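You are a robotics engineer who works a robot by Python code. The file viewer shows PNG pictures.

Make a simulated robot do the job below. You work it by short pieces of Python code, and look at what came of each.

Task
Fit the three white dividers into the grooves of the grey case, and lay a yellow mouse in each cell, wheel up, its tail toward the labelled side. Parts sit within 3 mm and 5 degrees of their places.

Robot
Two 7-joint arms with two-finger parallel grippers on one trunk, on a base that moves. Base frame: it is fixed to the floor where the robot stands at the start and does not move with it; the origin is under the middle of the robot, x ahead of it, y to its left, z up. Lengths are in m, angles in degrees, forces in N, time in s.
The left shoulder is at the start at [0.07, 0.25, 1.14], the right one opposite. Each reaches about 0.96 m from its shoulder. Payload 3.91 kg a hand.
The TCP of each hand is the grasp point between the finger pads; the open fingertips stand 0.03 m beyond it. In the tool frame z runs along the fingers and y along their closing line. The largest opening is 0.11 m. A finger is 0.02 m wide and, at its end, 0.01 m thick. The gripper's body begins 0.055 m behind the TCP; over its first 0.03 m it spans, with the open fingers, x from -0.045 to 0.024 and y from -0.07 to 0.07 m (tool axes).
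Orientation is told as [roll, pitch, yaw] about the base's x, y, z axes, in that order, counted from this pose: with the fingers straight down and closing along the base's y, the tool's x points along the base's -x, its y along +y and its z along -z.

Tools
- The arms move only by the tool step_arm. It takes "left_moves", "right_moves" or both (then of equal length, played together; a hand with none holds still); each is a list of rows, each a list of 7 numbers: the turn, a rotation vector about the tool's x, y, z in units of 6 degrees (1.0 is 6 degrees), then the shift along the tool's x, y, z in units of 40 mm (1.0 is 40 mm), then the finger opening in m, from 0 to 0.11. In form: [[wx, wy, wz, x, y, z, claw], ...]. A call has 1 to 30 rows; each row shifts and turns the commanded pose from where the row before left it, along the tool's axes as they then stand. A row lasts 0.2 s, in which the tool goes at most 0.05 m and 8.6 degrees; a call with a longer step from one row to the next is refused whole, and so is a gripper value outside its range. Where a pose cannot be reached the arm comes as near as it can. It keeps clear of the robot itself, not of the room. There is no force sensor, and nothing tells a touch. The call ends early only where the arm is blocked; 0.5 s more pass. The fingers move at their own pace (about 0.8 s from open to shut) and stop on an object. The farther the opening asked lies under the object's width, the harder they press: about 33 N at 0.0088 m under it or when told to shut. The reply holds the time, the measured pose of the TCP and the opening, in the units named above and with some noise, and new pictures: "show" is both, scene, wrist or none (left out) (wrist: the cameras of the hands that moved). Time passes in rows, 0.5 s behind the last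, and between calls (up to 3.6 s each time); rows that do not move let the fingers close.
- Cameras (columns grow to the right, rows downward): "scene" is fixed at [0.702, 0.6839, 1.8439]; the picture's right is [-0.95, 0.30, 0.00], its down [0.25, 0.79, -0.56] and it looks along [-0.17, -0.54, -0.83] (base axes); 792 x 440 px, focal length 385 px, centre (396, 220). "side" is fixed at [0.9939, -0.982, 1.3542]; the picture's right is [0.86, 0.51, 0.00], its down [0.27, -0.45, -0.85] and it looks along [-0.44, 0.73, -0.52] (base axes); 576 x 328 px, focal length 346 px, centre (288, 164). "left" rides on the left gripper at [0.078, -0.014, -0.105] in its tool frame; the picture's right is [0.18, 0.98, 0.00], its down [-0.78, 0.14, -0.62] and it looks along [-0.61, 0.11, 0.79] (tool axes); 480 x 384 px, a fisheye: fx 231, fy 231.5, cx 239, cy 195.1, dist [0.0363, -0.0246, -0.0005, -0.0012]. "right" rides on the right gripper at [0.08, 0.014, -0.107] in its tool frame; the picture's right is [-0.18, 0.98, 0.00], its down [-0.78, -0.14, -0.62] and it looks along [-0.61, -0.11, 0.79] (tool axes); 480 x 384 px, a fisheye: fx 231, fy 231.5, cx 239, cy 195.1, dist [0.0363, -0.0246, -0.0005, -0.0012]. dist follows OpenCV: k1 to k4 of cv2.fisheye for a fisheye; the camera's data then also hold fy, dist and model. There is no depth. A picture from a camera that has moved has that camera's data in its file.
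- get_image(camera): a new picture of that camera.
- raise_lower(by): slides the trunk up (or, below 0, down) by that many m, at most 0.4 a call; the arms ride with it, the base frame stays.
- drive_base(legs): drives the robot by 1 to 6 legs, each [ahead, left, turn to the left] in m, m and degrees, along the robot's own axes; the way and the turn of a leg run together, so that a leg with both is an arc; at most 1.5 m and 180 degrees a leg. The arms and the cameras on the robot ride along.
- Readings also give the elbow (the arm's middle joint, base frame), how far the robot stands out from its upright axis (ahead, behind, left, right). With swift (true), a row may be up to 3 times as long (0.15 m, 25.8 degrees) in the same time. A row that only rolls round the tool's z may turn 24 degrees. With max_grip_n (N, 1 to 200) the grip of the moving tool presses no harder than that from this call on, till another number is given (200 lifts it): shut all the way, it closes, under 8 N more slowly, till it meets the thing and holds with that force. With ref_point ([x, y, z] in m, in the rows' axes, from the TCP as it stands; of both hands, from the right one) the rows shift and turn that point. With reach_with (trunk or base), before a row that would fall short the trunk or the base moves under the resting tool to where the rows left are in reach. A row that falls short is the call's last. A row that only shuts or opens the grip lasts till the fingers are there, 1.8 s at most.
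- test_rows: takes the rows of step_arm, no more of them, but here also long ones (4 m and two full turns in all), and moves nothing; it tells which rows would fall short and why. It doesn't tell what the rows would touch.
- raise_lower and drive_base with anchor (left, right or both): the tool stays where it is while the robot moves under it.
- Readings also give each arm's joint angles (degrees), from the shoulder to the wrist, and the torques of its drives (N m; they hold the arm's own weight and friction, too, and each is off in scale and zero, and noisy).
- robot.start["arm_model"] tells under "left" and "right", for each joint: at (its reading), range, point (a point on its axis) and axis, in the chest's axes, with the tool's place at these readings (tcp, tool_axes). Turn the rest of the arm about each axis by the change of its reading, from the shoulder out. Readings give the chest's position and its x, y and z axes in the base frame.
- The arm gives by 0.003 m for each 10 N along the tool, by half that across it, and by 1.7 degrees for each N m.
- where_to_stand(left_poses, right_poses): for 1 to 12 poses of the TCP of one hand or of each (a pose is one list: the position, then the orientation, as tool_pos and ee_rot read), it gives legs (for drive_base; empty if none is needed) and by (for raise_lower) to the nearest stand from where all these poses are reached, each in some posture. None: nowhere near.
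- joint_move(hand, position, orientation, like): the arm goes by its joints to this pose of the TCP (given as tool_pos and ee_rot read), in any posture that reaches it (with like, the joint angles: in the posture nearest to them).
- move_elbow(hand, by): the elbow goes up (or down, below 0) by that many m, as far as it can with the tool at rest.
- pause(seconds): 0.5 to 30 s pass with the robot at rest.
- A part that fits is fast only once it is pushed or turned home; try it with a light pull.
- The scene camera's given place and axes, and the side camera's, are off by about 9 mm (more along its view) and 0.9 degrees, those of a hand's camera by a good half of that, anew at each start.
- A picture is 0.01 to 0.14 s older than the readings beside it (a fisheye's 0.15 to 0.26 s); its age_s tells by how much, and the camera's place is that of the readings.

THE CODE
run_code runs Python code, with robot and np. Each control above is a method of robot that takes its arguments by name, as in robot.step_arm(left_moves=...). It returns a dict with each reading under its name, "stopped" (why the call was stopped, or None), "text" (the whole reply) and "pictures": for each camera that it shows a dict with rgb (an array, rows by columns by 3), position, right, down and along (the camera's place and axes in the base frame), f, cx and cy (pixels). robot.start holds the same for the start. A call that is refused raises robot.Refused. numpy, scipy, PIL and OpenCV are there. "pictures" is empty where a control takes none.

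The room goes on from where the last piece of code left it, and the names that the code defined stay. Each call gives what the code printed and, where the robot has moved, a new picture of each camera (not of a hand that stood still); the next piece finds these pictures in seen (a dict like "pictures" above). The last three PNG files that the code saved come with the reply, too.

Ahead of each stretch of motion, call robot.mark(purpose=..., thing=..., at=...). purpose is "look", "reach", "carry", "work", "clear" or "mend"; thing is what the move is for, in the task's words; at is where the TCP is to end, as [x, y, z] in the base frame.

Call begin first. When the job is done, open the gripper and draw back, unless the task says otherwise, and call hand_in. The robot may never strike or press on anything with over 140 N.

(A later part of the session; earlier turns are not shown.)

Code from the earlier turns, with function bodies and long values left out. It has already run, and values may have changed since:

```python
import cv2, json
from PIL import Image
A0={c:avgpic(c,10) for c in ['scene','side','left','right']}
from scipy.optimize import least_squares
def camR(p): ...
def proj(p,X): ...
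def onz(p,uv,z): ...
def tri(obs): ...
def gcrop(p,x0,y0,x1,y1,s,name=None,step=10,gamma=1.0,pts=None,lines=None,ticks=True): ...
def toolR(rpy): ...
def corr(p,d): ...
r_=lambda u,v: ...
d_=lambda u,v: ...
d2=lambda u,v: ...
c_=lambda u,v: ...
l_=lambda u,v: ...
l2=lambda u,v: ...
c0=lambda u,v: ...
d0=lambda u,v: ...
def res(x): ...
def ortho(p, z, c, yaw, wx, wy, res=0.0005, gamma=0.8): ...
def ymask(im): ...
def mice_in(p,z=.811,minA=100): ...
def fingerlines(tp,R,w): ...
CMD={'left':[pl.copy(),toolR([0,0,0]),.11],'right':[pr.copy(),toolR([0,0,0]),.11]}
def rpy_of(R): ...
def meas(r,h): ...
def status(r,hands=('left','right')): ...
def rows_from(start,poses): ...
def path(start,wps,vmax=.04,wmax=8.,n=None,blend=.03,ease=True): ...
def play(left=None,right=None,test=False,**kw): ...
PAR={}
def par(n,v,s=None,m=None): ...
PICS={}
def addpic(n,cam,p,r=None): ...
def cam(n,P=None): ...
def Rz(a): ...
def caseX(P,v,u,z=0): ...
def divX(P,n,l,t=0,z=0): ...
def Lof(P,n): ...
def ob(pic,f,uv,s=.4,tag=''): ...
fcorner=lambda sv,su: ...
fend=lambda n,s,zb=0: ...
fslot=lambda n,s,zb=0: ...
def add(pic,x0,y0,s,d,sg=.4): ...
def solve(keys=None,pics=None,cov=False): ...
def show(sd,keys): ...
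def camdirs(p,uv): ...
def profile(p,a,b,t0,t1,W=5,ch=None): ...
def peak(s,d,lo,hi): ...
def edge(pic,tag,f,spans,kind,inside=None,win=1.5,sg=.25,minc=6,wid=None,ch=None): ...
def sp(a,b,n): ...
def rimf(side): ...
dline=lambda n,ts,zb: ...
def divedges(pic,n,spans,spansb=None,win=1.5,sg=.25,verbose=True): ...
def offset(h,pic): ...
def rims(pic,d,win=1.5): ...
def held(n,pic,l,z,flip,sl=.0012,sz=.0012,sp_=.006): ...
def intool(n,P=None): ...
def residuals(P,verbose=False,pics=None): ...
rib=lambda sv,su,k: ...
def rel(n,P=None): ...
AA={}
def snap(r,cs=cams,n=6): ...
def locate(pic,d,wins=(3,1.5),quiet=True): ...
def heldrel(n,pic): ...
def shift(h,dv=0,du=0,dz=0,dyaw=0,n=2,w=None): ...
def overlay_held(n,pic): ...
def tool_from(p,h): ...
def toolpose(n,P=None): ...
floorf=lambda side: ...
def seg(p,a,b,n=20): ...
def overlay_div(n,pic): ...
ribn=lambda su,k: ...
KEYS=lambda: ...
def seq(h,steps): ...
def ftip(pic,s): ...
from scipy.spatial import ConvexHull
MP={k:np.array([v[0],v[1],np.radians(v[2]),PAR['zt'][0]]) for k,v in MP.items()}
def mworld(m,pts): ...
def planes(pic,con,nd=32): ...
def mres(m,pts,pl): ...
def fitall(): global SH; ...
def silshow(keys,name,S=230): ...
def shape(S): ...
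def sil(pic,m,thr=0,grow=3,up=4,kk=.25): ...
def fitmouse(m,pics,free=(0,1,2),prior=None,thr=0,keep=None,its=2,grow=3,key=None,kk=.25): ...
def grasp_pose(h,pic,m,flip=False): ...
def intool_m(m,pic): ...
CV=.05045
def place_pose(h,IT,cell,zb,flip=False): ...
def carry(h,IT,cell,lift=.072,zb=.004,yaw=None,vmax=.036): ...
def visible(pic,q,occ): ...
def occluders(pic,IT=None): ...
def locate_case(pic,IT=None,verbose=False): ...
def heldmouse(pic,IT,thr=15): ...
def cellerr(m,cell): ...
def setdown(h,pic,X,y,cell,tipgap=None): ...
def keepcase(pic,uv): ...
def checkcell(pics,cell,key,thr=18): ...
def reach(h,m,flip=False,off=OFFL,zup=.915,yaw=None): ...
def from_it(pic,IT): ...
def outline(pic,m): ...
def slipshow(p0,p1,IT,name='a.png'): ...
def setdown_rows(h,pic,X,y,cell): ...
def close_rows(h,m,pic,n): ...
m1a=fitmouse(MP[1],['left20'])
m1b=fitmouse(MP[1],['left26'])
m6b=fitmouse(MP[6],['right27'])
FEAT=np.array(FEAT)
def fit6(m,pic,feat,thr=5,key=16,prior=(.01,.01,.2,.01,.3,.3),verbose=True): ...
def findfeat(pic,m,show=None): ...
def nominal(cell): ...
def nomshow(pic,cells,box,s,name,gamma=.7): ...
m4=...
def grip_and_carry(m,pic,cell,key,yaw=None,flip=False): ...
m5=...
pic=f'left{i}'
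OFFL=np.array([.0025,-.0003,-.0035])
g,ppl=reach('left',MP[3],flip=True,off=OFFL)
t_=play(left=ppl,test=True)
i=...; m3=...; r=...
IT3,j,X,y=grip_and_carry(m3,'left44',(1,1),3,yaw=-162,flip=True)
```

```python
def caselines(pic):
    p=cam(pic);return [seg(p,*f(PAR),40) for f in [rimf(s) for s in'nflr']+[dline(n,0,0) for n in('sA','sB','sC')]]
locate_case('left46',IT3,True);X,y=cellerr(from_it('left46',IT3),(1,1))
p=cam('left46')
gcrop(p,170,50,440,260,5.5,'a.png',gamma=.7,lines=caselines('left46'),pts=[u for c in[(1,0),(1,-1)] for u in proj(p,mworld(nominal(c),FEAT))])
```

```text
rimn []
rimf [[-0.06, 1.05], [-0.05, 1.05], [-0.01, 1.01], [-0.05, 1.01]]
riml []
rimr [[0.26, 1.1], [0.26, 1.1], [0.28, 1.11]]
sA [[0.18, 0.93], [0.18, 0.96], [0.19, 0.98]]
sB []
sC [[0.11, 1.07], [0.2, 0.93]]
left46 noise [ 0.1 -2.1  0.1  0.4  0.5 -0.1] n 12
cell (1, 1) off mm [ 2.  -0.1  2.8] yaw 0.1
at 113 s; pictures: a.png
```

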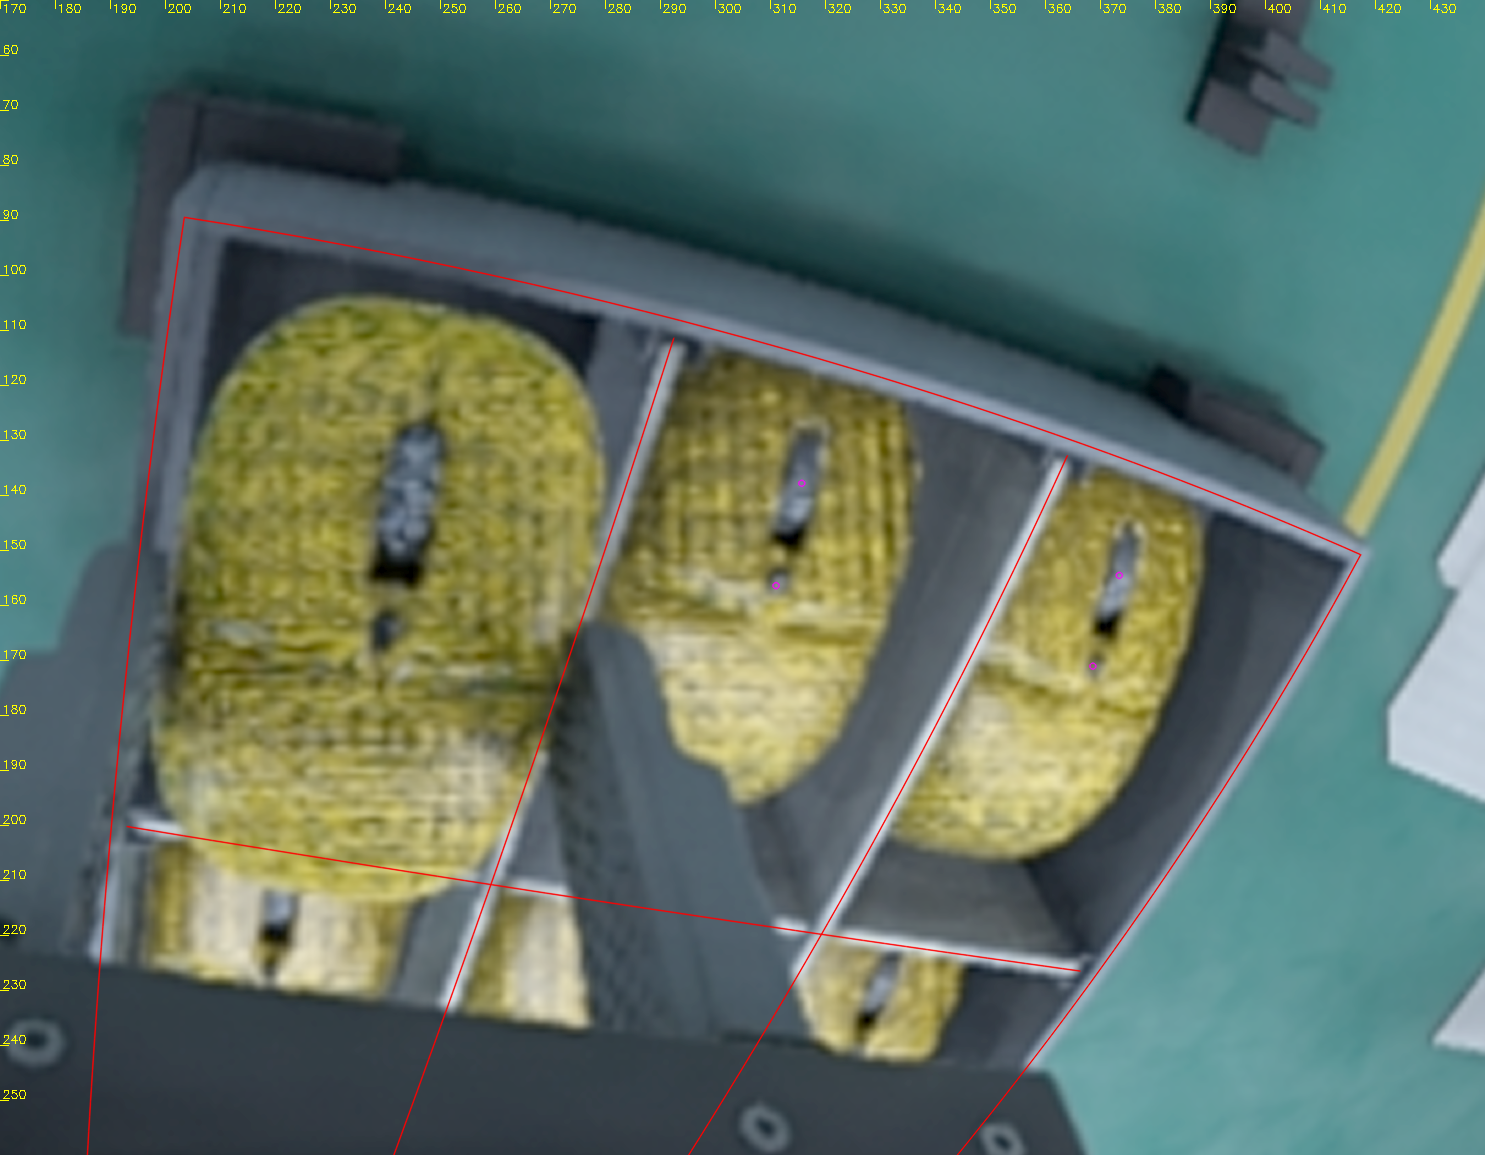

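```python
ppl=setdown_rows('left','left46',X*.9,0,(1,1));ppl+=[ppl[-1]]
r=play(left=ppl);status(r,['left'])
i=snap(r);print(i);pic=f'left{i}'
locate_case(pic);checkcell([pic],(1,1),13,thr=3)
nomshow(pic,[(1,1),(1,0),(1,-1)],(170,60,440,250),5.5,'a.png')
```

```text
t 115.5 stopped None
left [0.5985, 0.0644, 0.8744] [-0.2, -0.1, -161.9] w 0.0661 | cmd [0.5991 0.062  0.8721] [   0.      0.   -161.83]
   q [76.2, 40.3, -86.5, 121.6, 78.1, -90.9, -81.0] tq [19.74, 1.91, 8.19, 3.61, -0.06, -0.06, 0.31] el [0.5166, 0.4228, 1.0676]
47
left47 noise [-0.2  0.1  0.5  0.3  8.2 -3. ] n 14
mouse [0.5967 0.0618 0.8041] yaw 17.1 tilt [] rms 0.73 bias 0.35
cell (1, 1) off mm [ -1.8  -0.1 -39.8] yaw -0.7
at 116 s; pictures: scene, left, side, a.png
```

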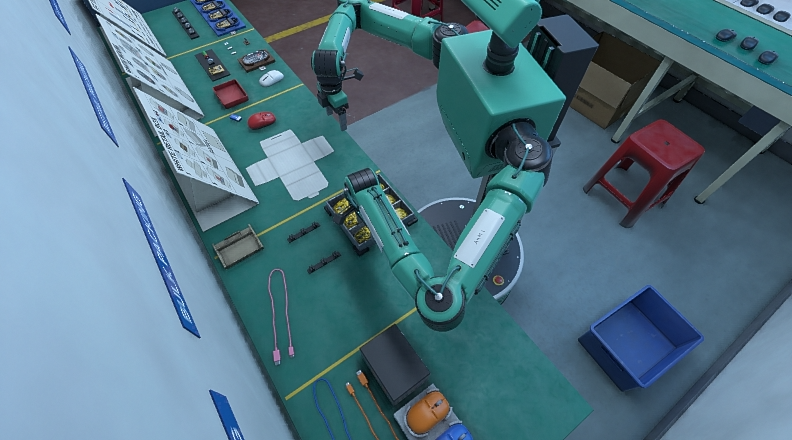

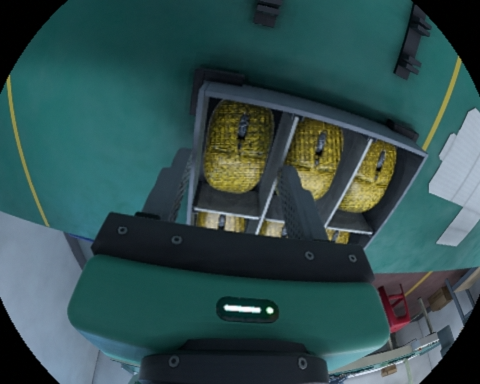

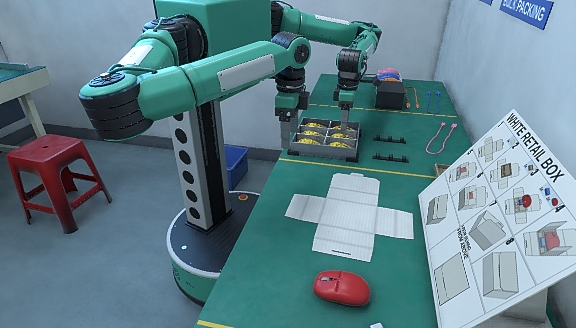

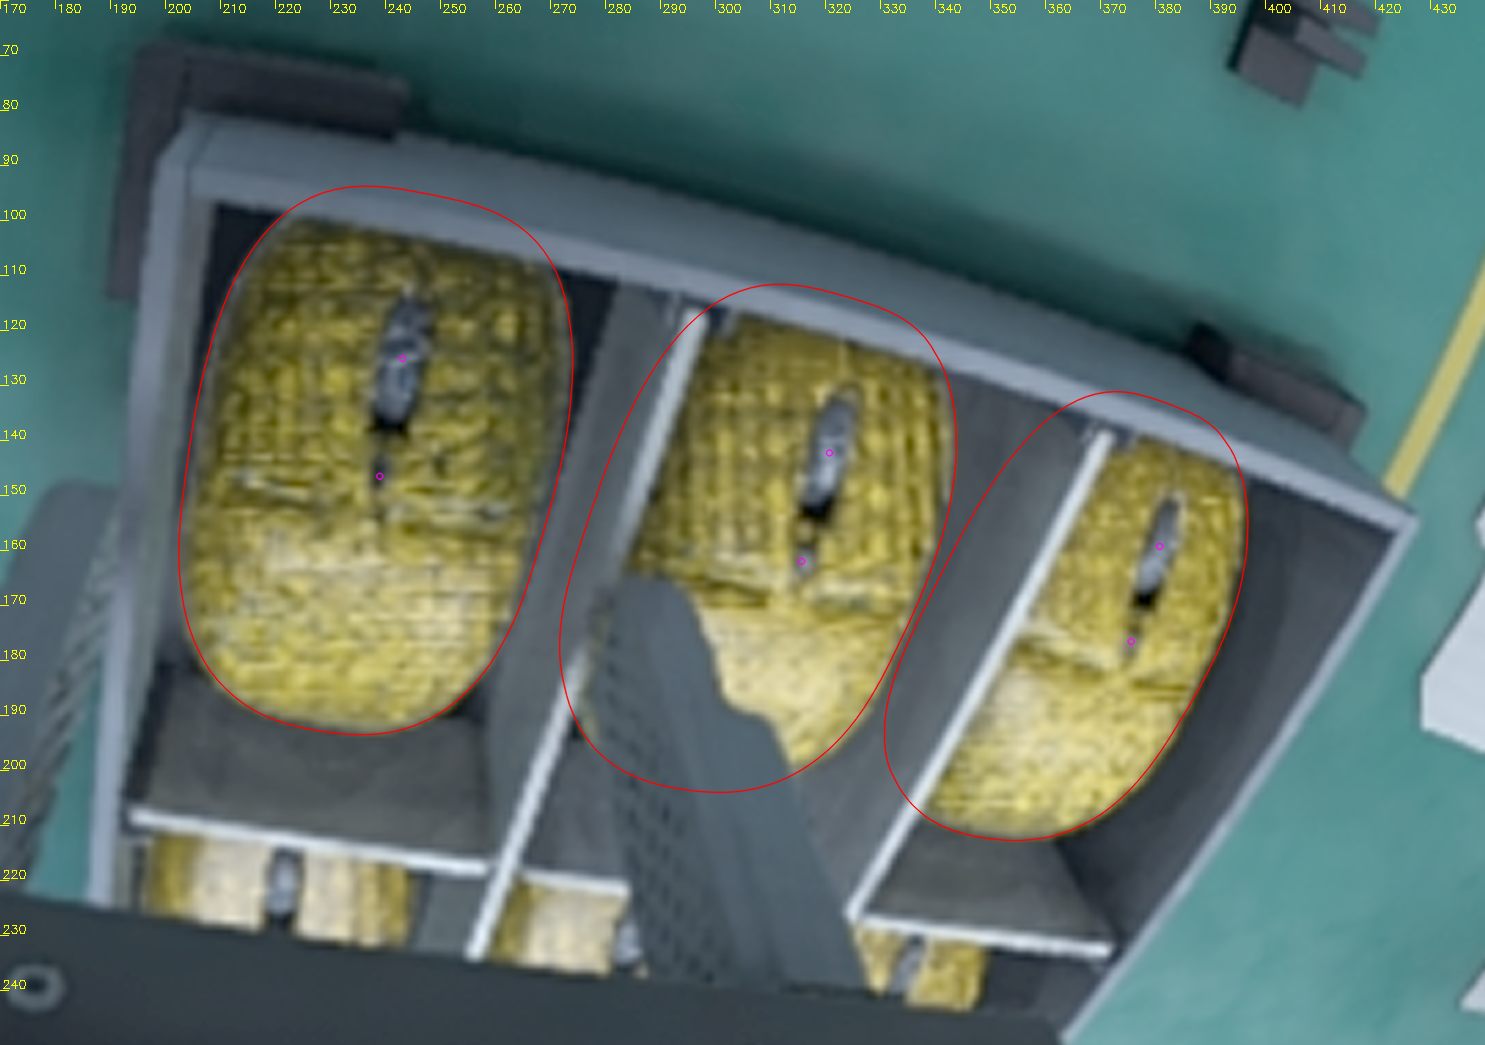

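```python
p0=CMD['left'][0];e0=list(rpy_of(CMD['left'][1]));tg=caseX(PAR,-.005,.012,.165)
robot.mark(purpose='clear',thing='yellow mouse',at=[float(x) for x in tg])
ppl=path(CMD['left'],[(p0+[0,0,.04],e0,.075),(tg,e0,.11)],vmax=.035,blend=.02)
t_=play(left=ppl,test=True)
if 'every row' in t_['text']:
    r=play(left=ppl);status(r)
    i=snap(r,n=10);print(i);pic=f'left{i}'
    locate_case(pic,None,True)
    CELLS=[(a,b) for a in(1,-1) for b in(1,0,-1)]
    nomshow(pic,CELLS,(130,10,370,230),6,'a.png',gamma=.8)
    gcrop(AA[i]['left'],130,10,370,230,6,'b.png',gamma=.8)
```

```text
every row is in reach
t 117.7 stopped None
left [0.5627, -0.0039, 1.0106] [-0.3, 0.0, -161.8] w 0.11 | cmd [ 0.5618 -0.0048  1.0089] [   0.      0.   -161.83]
   q [88.7, 29.3, -77.8, 123.4, 95.4, -100.4, -67.4] tq [19.09, 1.21, 7.4, 0.65, -0.07, -0.1, 0.3] el [0.5669, 0.3589, 1.1345]
right [0.598, -0.3096, 0.9813] [0.1, 0.0, 18.1] w 0.0803 | cmd [ 0.6  -0.31  0.98] [ 0.    0.   18.08]
   q [85.3, 57.0, -78.6, 126.0, -87.8, 97.5, -129.0] tq [14.66, 0.88, 9.67, 0.04, -0.06, -0.14, -0.05] el [0.4432, -0.6422, 1.1249]
48
rimn [[-0.05, 1.13], [-0.04, 1.05], [-0.34, 1.23], [-0.35, 1.35], [-0.63, 1.5]]
rimf [[0.09, 1.15], [0.08, 1.14], [-0.06, 1.16], [-0.06, 1.16], [-0.07, 1.12], [-0.12, 1.18]]
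riml [[0.15, 1.0], [0.07, 0.97], [0.02, 0.88], [0.19, 1.07], [0.13, 1.07]]
rimr [[0.03, 1.12], [0.01, 1.16], [0.06, 1.01], [-0.01, 1.1], [0.05, 1.1], [0.04, 1.07]]
sA [[0.28, 0.96], [0.28, 1.08], [0.29, 1.09], [0.27, 1.01], [0.3, 1.08], [0.27, 1.11]]
sB [[-0.22, 1.11], [-0.2, 1.07], [-0.12, 1.01], [-0.06, 1.03], [-0.03, 1.13], [-0.05, 1.14]]
sC [[0.11, 1.03], [0.13, 1.06], [0.16, 0.98], [0.2, 1.08], [0.28, 0.98], [0.24, 1.04]]
left48 noise [-0.3 -0.1  1.4  0.5 -0.5  0.1] n 40
at 118 s; pictures: scene, left, side, a.png, b.png
```

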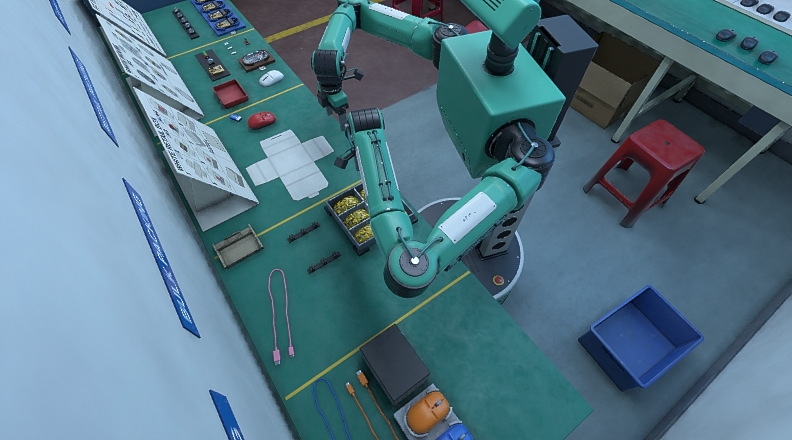

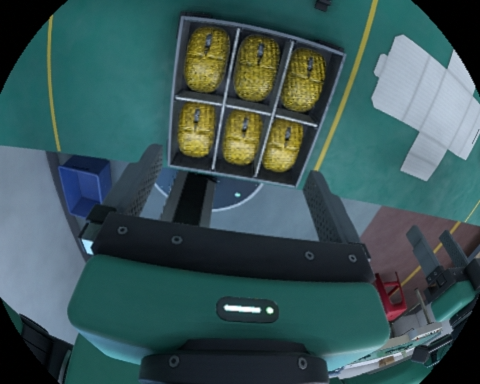

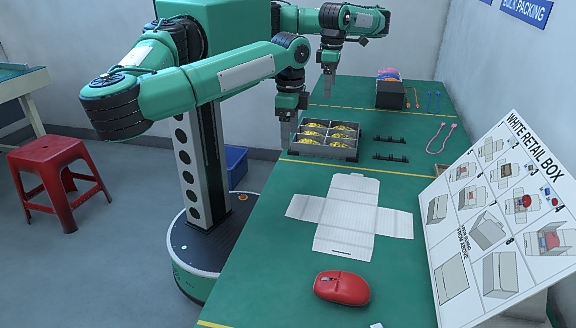

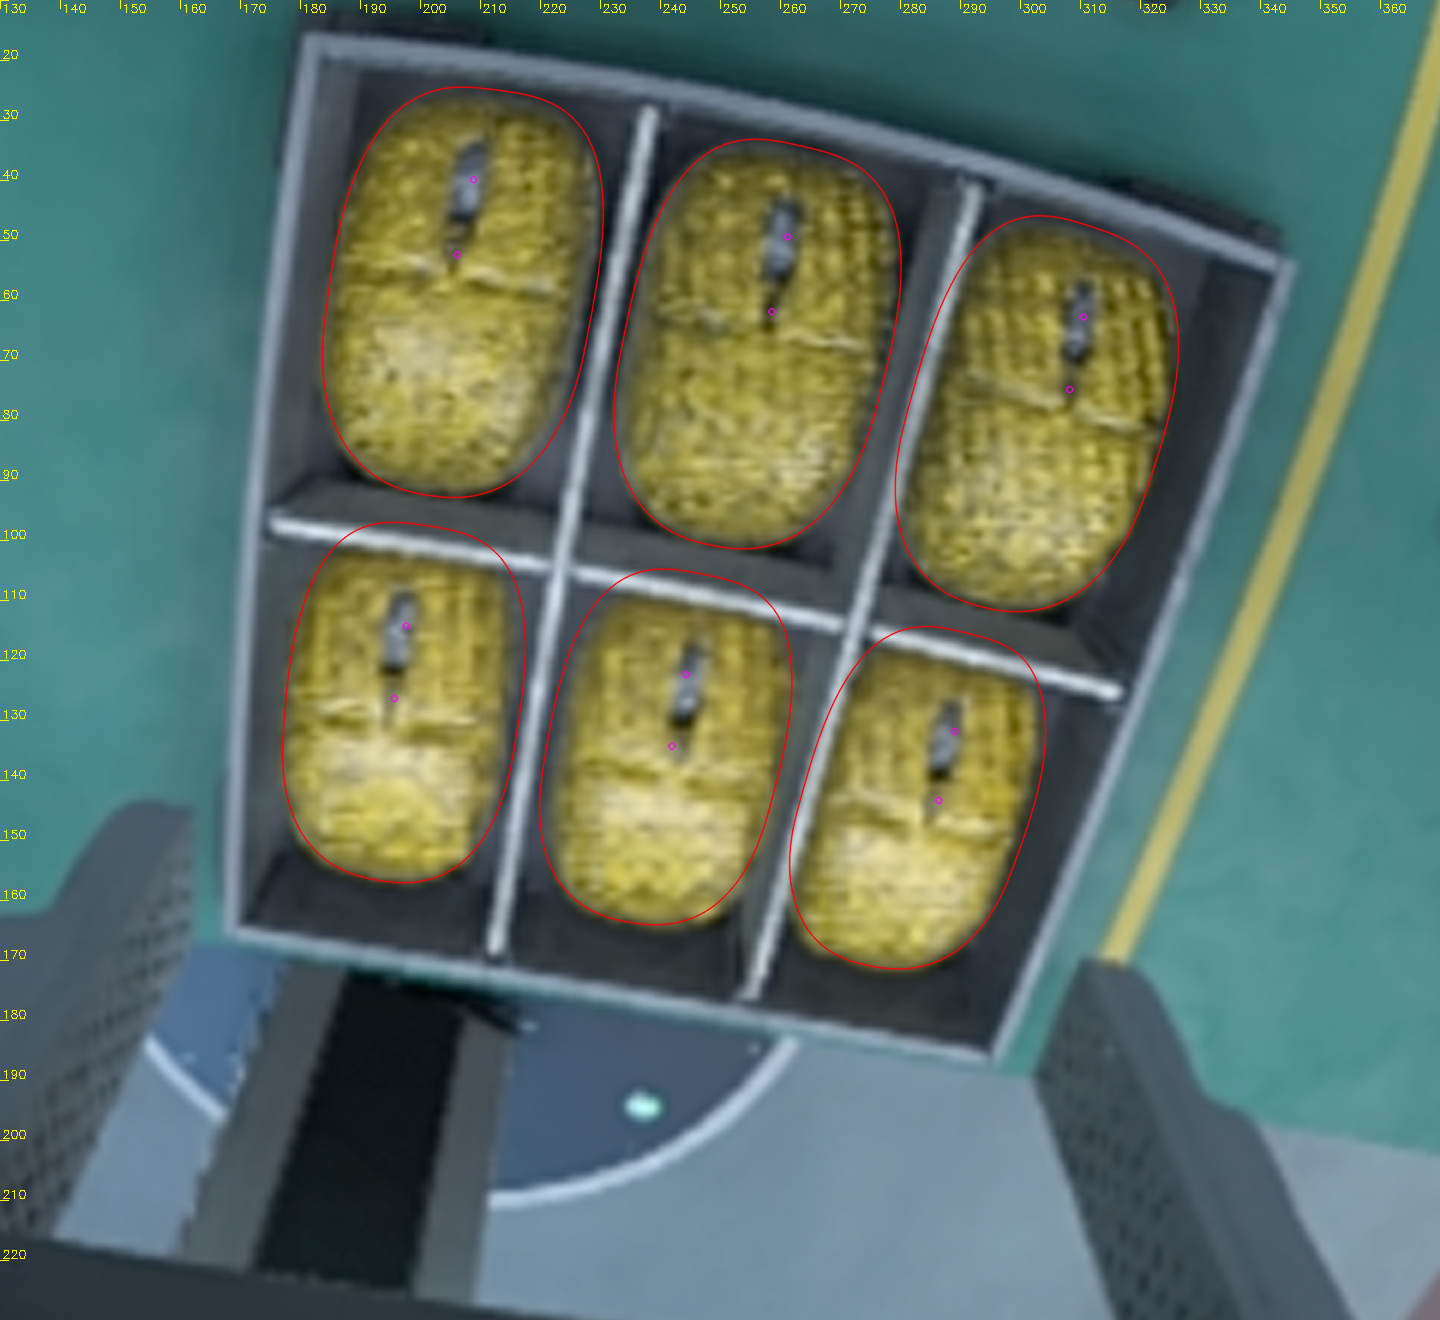

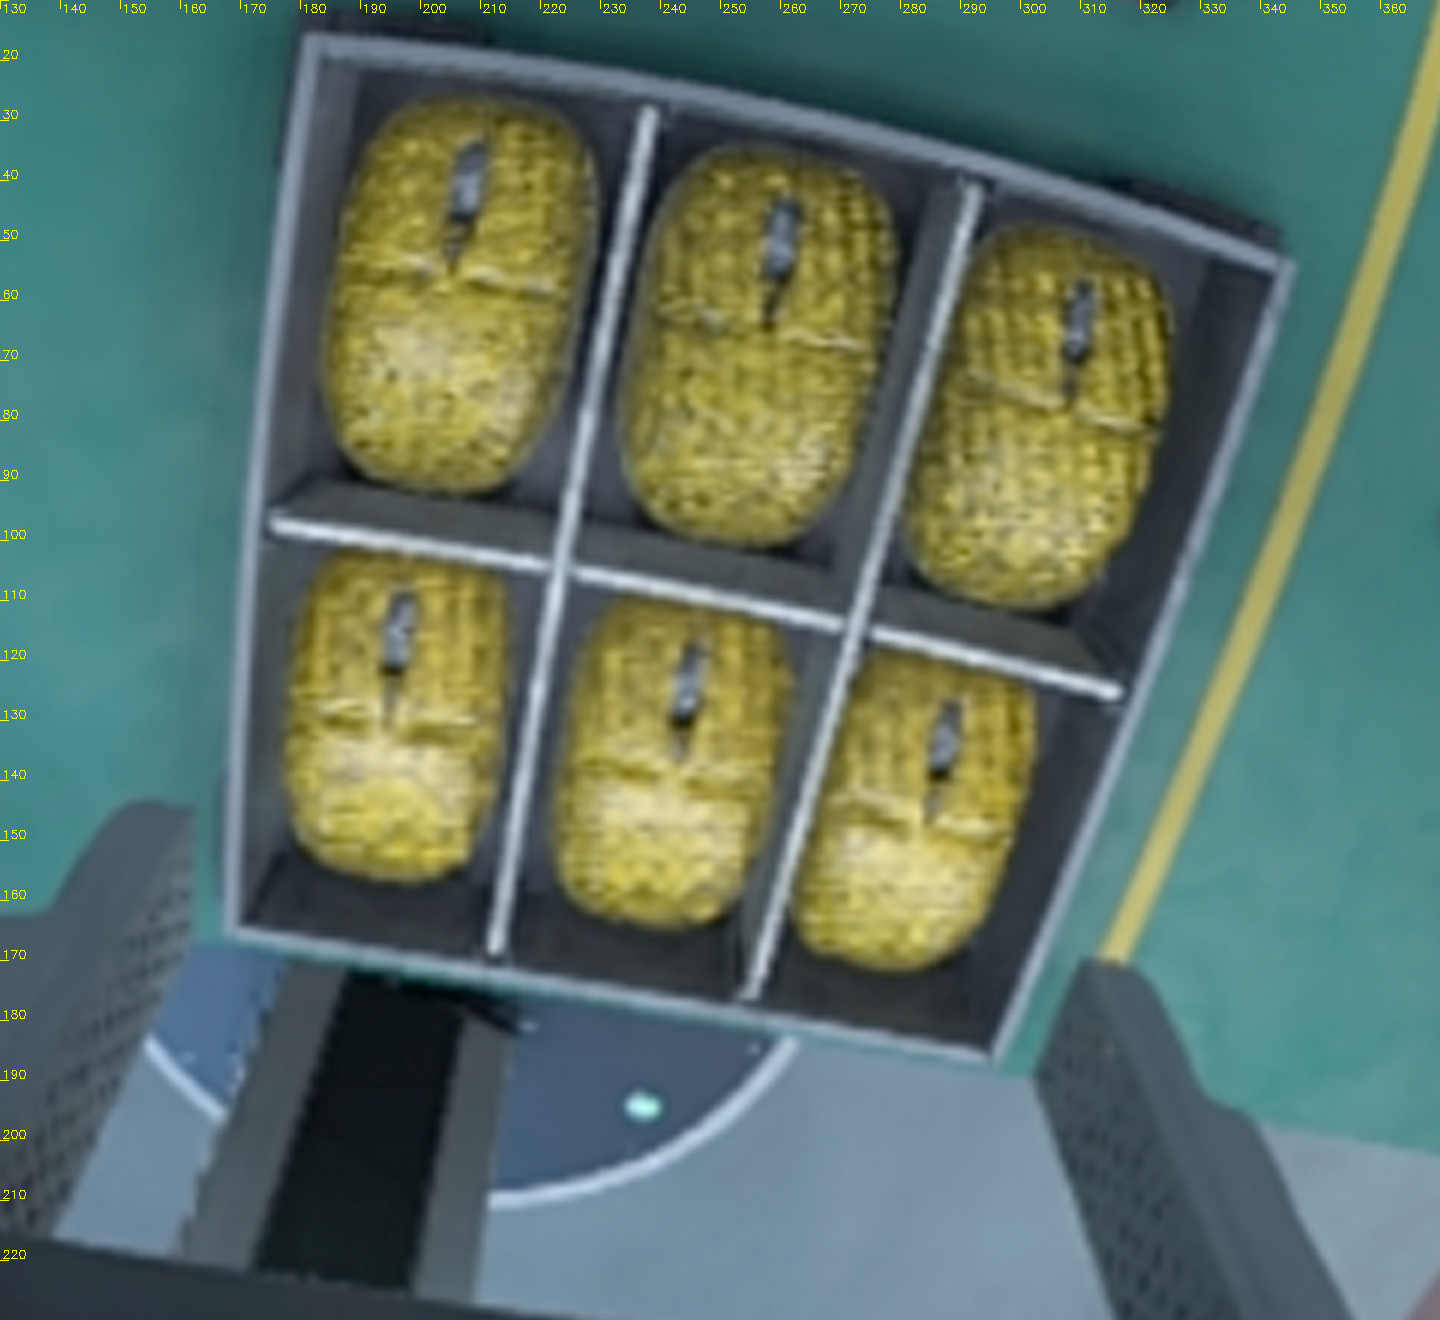

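```python
V={(1,1):['left48','left47'],(1,0):['left48','left35','left46'],(1,-1):['left48','left29','left34','left47'],(-1,1):['left48','left43'],(-1,0):['left48','left39','left42'],(-1,-1):['left48','right33','left38']}
for c,v in V.items():
    print('--',c);checkcell(['left48'],c,20,thr=0);checkcell(v,c,20,thr=2)
sd=solve(['sA','sB','sC']+['n_'+p for p in('left48','left47','left46','left43','left42','left39','left35','left29','right33')],pics=['left48','left47','left46','left43','left42','left39','left35','left29','right33'])
for n in('sA','sB','sC'): print(n,rel(n))
Image.fromarray(np.vstack([gcrop(A0['scene'],140,0,620,440,1.6,ticks=False),gcrop(AA[48]['scene'],140,0,620,440,1.6,ticks=False)])).save('a.png')
d=np.abs(A0['side']['rgb'].astype(int)-AA[48]['side']['rgb']).max(2);Image.fromarray(cv2.resize(np.clip(d*3,0,255).astype(np.uint8),None,fx=2,fy=2)).save('b.png')
d=np.abs(A0['scene']['rgb'].astype(int)-AA[48]['scene']['rgb']).max(2);Image.fromarray(cv2.resize(np.clip(d*3,0,255).astype(np.uint8),None,fx=1.8,fy=1.8)).save('c.png')
```

```text
-- (1, 1)
mouse [0.5971 0.0632 0.8041] yaw 17.0 tilt [] rms 0.33 bias -0.23
cell (1, 1) off mm [ -1.    1.2 -39.8] yaw -0.8
mouse [0.597  0.0623 0.8041] yaw 16.6 tilt [] rms 0.78 bias 0.12
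cell (1, 1) off mm [ -1.4   0.4 -39.8] yaw -1.3
-- (1, 0)
mouse [0.6174 0.0003 0.8041] yaw 18.7 tilt [] rms 0.37 bias -0.22
cell (1, 0) off mm [ -1.   -0.2 -39.8] yaw 0.9
mouse [0.6179 0.0006 0.8041] yaw 18.9 tilt [] rms 0.91 bias 0.08
cell (1, 0) off mm [ -0.4  -0.  -39.8] yaw 1.1
-- (1, -1)
mouse [ 0.6371 -0.0619  0.8041] yaw 18.3 tilt [] rms 0.29 bias -0.13
cell (1, -1) off mm [ -1.3  -0.6 -39.8] yaw 0.4
mouse [ 0.6379 -0.061   0.8041] yaw 18.7 tilt [] rms 1.12 bias 0.12
cell (1, -1) off mm [ -0.2  -0.  -39.8] yaw 0.8
-- (-1, 1)
mouse [0.5    0.032  0.8041] yaw 18.9 tilt [] rms 0.34 bias -0.37
cell (-1, 1) off mm [ -2.1   1.2 -39.8] yaw 1.0
mouse [0.5017 0.0318 0.8041] yaw 19.2 tilt [] rms 1.05 bias 0.1
cell (-1, 1) off mm [ -0.6   0.5 -39.8] yaw 1.4
-- (-1, 0)
mouse [ 0.5201 -0.033   0.8041] yaw 19.1 tilt [] rms 0.32 bias -0.53
cell (-1, 0) off mm [ -2.9  -2.  -39.8] yaw 1.3
mouse [ 0.5218 -0.0326  0.8041] yaw 19.7 tilt [] rms 1.29 bias 0.14
cell (-1, 0) off mm [ -1.2  -2.1 -39.8] yaw 1.9
-- (-1, -1)
mouse [ 0.539  -0.0918  0.8041] yaw 16.4 tilt [] rms 0.28 bias -0.66
cell (-1, -1) off mm [ -2.9   1.  -39.8] yaw -1.5
mouse [ 0.5413 -0.0903  0.8041] yaw 17.7 tilt [] rms 1.15 bias 0.01
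cell (-1, -1) off mm [ -0.3   1.7 -39.8] yaw -0.1
cost 122.2 812
sA (array([  0.0064, -31.6028,  -1.8323]), np.float64(-0.07045720287504764), array([0.0169, 0.    ]))
sB (array([-0.055 , 32.2367, -1.606 ]), np.float64(-0.0983725790960932), array([ 0.126, -0.   ]))
sC (array([ 0.0764,  0.3846, -1.7748]), np.float64(-0.09585427108225986), array([ 0.0149, -0.    ]))
at 118 s; pictures: a.png, b.png, c.png
```

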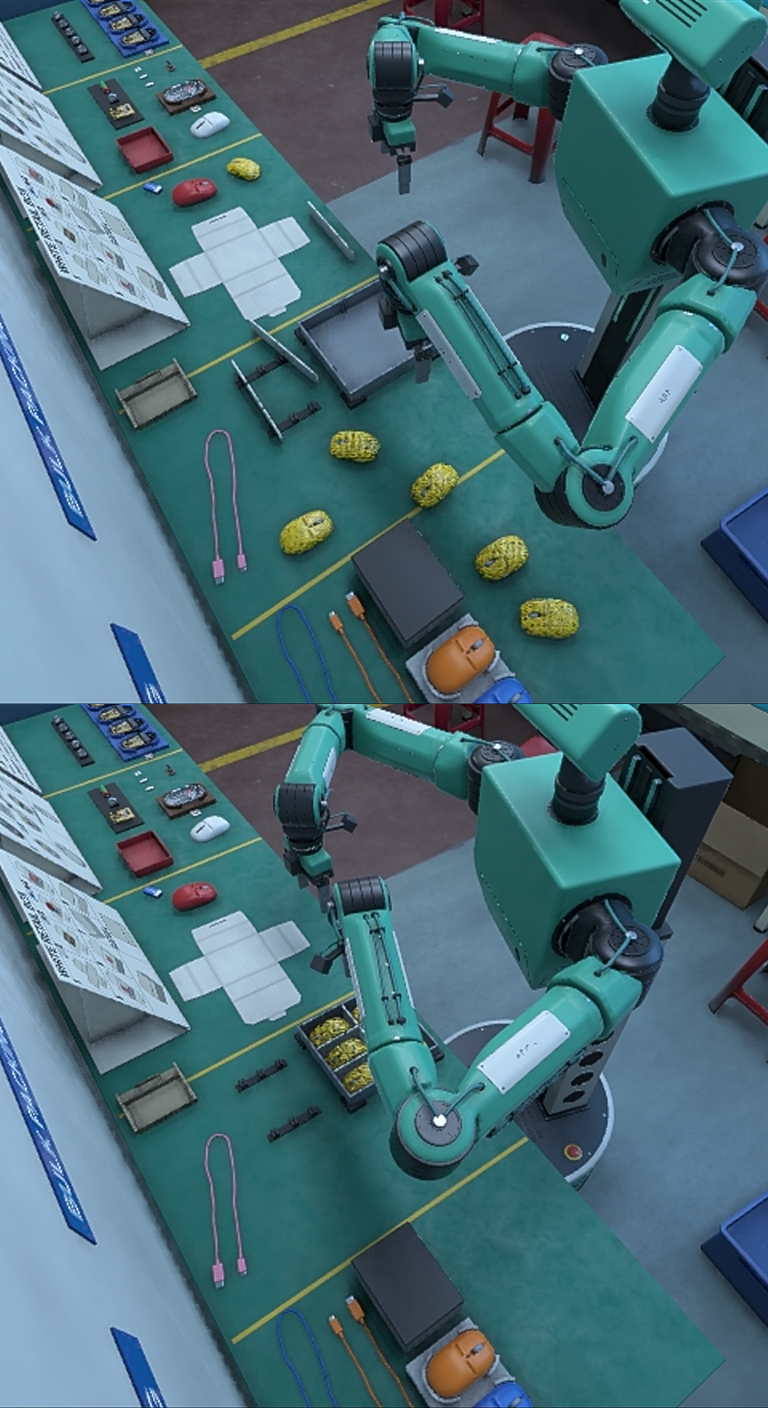

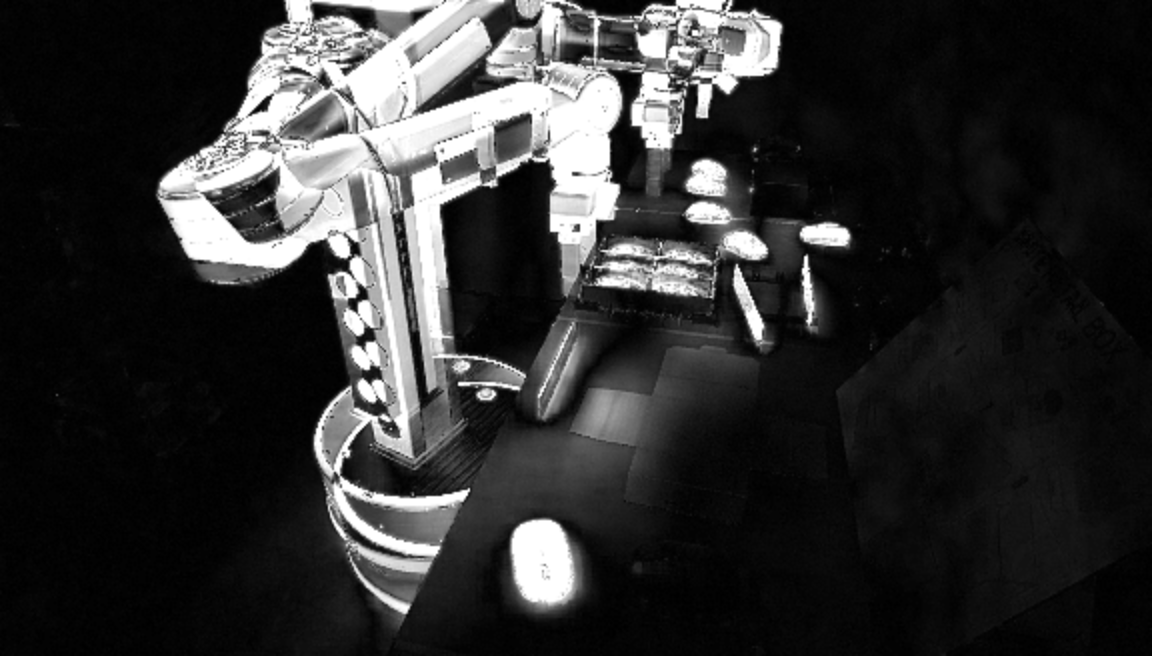

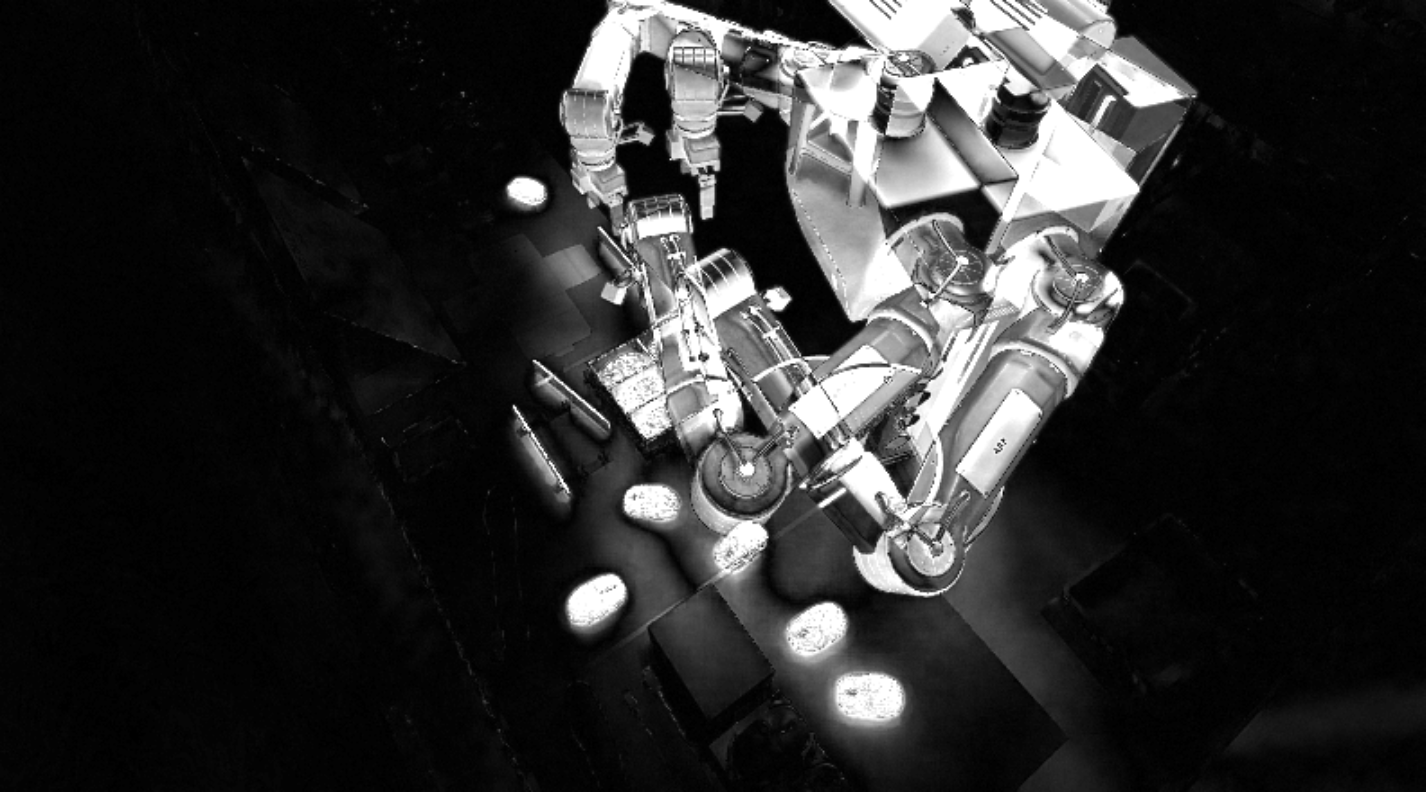

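```python
def wheel(pic,m):
    p=cam(pic);P3=np.array([[x,y,.0217] for x in(.0155,.038) for y in(-.0065,.0065)]);P3[:2,2]=.0255;P3[2:,2]=.0175
    q=proj(p,mworld(m,P3));up=8;x0,y0=np.floor(q.min(0)-3).astype(int);x1,y1=np.ceil(q.max(0)+3).astype(int)
    f=p['rgb'].astype(np.float32);f=(f[...,2]+3)/(f[...,0]+f[...,1]+6)*2
    c=cv2.warpAffine(f,np.array([[up,0,-x0*up],[0,up,-y0*up]],float),((x1-x0)*up,(y1-y0)*up),flags=cv2.INTER_CUBIC)
    roi=np.zeros(c.shape,np.uint8);cv2.fillConvexPoly(roi,((q[ConvexHull(q).vertices]-[x0,y0])*up).astype(np.int32),1)
    mk=((c>.85)&(roi>0)).astype(np.uint8);n,lab,st,ce=cv2.connectedComponentsWithStats(mk)
    k=1+np.argmax(st[1:,4]);return ce[k]/up+[x0,y0]
CAL=[('left20',m1a),('left26',m1b),('right27',m6b),('left25',fitmouse(MP[3],['left25'])),('left44',fitmouse(MP[3],['left44'])),('left36',fitmouse(m4,['left36'])),('left40',fitmouse(m5,['left40'])),('right26',fitmouse(MP[6],['right26']))]
W=[(p,m,wheel(p,m)) for p,m in CAL]
s=least_squares(lambda x:np.concatenate([proj(cam(p),mworld(m,np.array([x])))[0]-w for p,m,w in W]),[.026,0,.022],x_scale=.001);WF=s.x;print('wheel in mouse',WF,np.round(s.fun,1))
V2={(1,1):['left48','left47'],(1,0):['left48','left35','left46','left47'],(1,-1):['left48','left29','left34','left46','left47'],(-1,1):['left48','left43'],(-1,0):['left48','left39','left42'],(-1,-1):['left48','right33','left34','left35','left38','left42','left43']}
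for c,v in V2.items():
    m=nominal(c);w0=mworld(m,WF[None])[0];ob_=[(cam(p),wheel(p,m)) for p in v];Q=Rz(PAR['case'][2]).T
    print(c,'per view',[np.round(Q@(onz(p,u,w0[2])[0]-w0)*1000,1)[:2].tolist() for p,u in ob_],'triangulated',np.round(Q@(tri(ob_)[0]-w0)*1000,1))
ims=[gcrop(PICS[p]['p'],*b,s_,gamma=.6,lines=[outline(p,nominal((-1,0)))],pts=[wheel(p,nominal((-1,0)))]) for p,b,s_ in[('left39',(185,85,305,225),5),('left42',(115,70,235,210),5),('left48',(210,98,270,168),10)]]
Image.fromarray(np.hstack(ims)).save('a.png')
```

```text
mouse [0.772  0.3302 0.8007] yaw 195.2 tilt [] rms 0.33 bias -0.0
mouse [0.7716 0.3284 0.8007] yaw 195.3 tilt [] rms 0.55 bias 0.76
mouse [0.4737 0.4663 0.8007] yaw 9.6 tilt [] rms 0.29 bias 0.17
mouse [0.4376 0.5754 0.8007] yaw -21.6 tilt [] rms 0.26 bias 0.45
mouse [ 0.7286 -0.6013  0.8007] yaw -47.9 tilt [] rms 0.15 bias 0.04
wheel in mouse [0.0261 0.0002 0.0208] [-0.3  0.6 -0.4 -0.8  0.3  0.3 -0.4  0.1 -0.4  0.2  0.1 -0.5 -0.4  0.2  0.2  0.5]
(1, 1) per view [[-0.6, 0.7], [-0.4, 0.2]] triangulated [-0.5  0.4  0.1]
(1, 0) per view [[-0.4, 0.8], [-0.0, 0.9], [-0.7, 0.0], [-0.4, -0.3]] triangulated [-0.3  0.6  0.9]
(1, -1) per view [[-1.1, 0.1], [0.2, 0.7], [-0.2, 0.1], [-0.5, -0.8], [-0.8, -1.1]] triangulated [-0.6  0.3  1.1]
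(-1, 1) per view [[-1.5, 1.4], [-0.1, 1.3]] triangulated [-1.   1.2  1.4]
(-1, 0) per view [[-2.2, -1.3], [0.6, -1.5], [-1.1, -1.8]] triangulated [-1.5 -1.4  1.9]
(-1, -1) per view [[-2.7, 1.2], [-0.8, 1.5], [-2.3, 1.1], [-2.2, 1.0], [-1.2, 0.8], [-0.7, 0.3], [-0.7, 0.0]] triangulated [-2.2  1.6  2. ]
at 118 s; pictures: a.png
```

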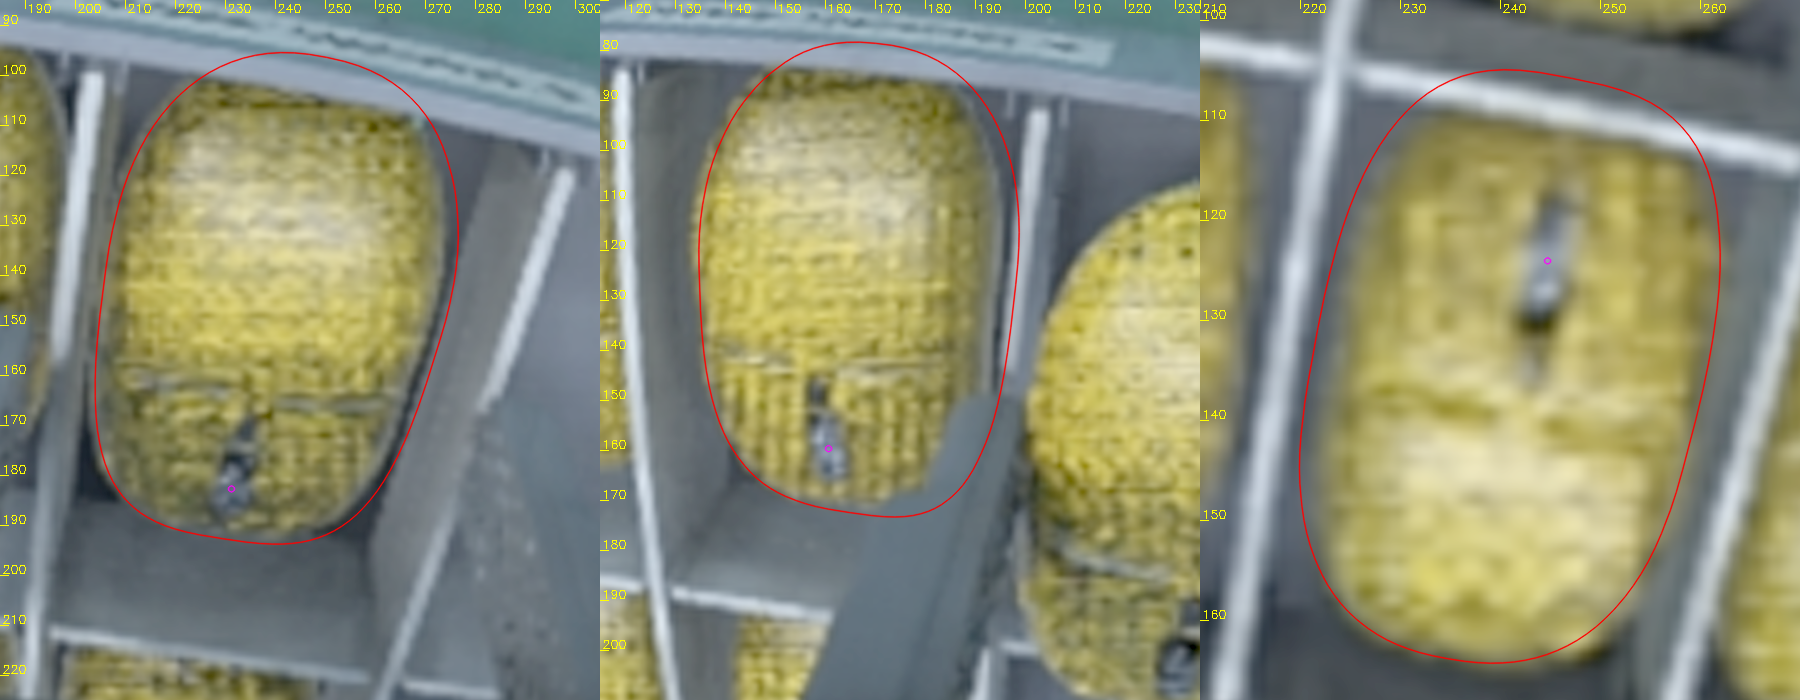

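```python
o=CMD['left'][0]-toolpose('left48')[0];o47=np.array([.5991,.062,.8721])-toolpose('left47')[0];print(o,o47)
e0=list(rpy_of(CMD['left'][1]));TOPZ=-.0398+.0312
tg=caseX(PAR,-CV-.0012-.014,-.002,TOPZ+.0305+.005);c=tg+[.001,-.0015,-.0033]
robot.mark(purpose='mend',thing='yellow mouse in the near middle cell',at=[float(tg[0]),float(tg[1]),float(tg[2]-.005)])
ppl=path(CMD['left'],[(c+[0,0,.045],e0,0),(c,e0,0)],vmax=.03,blend=.02)
ppl=[(q[0],q[1],0.) for q in ppl]
t_=play(left=ppl,test=True)
if 'every row' in t_['text']:
    r=play(left=ppl);status(r,['left'])
    i=snap(r);print(i);pic=f'left{i}'
    locate_case(pic,None,True)
    def wheeloff(pic,c):
        m=nominal(c);w0=mworld(m,WF[None])[0];d=Rz(PAR['case'][2]).T@(onz(cam(pic),wheel(pic,m),w0[2])[0]-w0)*1000;print(pic,c,'wheel off',np.round(d[:2],1));return d
    def tipat(pic):
        t,R=toolpose(pic);d=Rz(PAR['case'][2]).T@(t+R@[0,0,.0305]-caseX(PAR,0,0))*1000;print('tip in case',np.round(d,1));return d
    for c_ in[(-1,0),(-1,-1),(-1,1)]: wheeloff(pic,c_)
    tipat(pic)
    nomshow(pic,[(-1,0),(-1,-1),(-1,1)],(110,20,390,230),5,'a.png',gamma=.7)
```

```text
[-0.0011 -0.0007 -0.0028] [-0.0001 -0.0008 -0.0042]
every row is in reach
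t 119.8 stopped None
left [0.5067, -0.037, 0.8683] [-0.2, -0.1, -161.7] w 0.07 | cmd [ 0.5094 -0.0383  0.8675] [   0.      0.   -161.83]
   q [76.0, 24.4, -90.7, 127.9, 75.9, -92.7, -58.6] tq [18.77, 0.62, 7.87, 3.22, -0.03, -0.02, 0.28] el [0.5704, 0.3274, 1.0462]
49
rimn [[-0.1, 1.0], [-0.1, 1.04]]
rimf []
riml [[0.02, 1.03], [-0.04, 1.01], [-0.08, 0.99], [-0.19, 1.06]]
rimr [[-0.18, 0.87], [-0.09, 0.88], [0.01, 0.89], [0.17, 0.94], [0.22, 0.95]]
sA [[0.25, 0.9], [0.04, 0.94]]
sB [[-0.16, 0.86], [-0.41, 0.8]]
sC [[-0.05, 0.91], [-0.01, 0.88], [-0.02, 0.87], [0.12, 0.85], [0.02, 0.86], [0.04, 0.85]]
left49 noise [ 1.2 -0.4  1.1 -9.2 -2.6  0.6] n 21
left49 (-1, 0) wheel off [-2.1 -1.3]
left49 (-1, -1) wheel off [-2.2  0.6]
left49 (-1, 1) wheel off [-1.1  2.3]
tip in case [-66.   -1.1  -3.9]
at 120 s; pictures: scene, left, side, a.png
```

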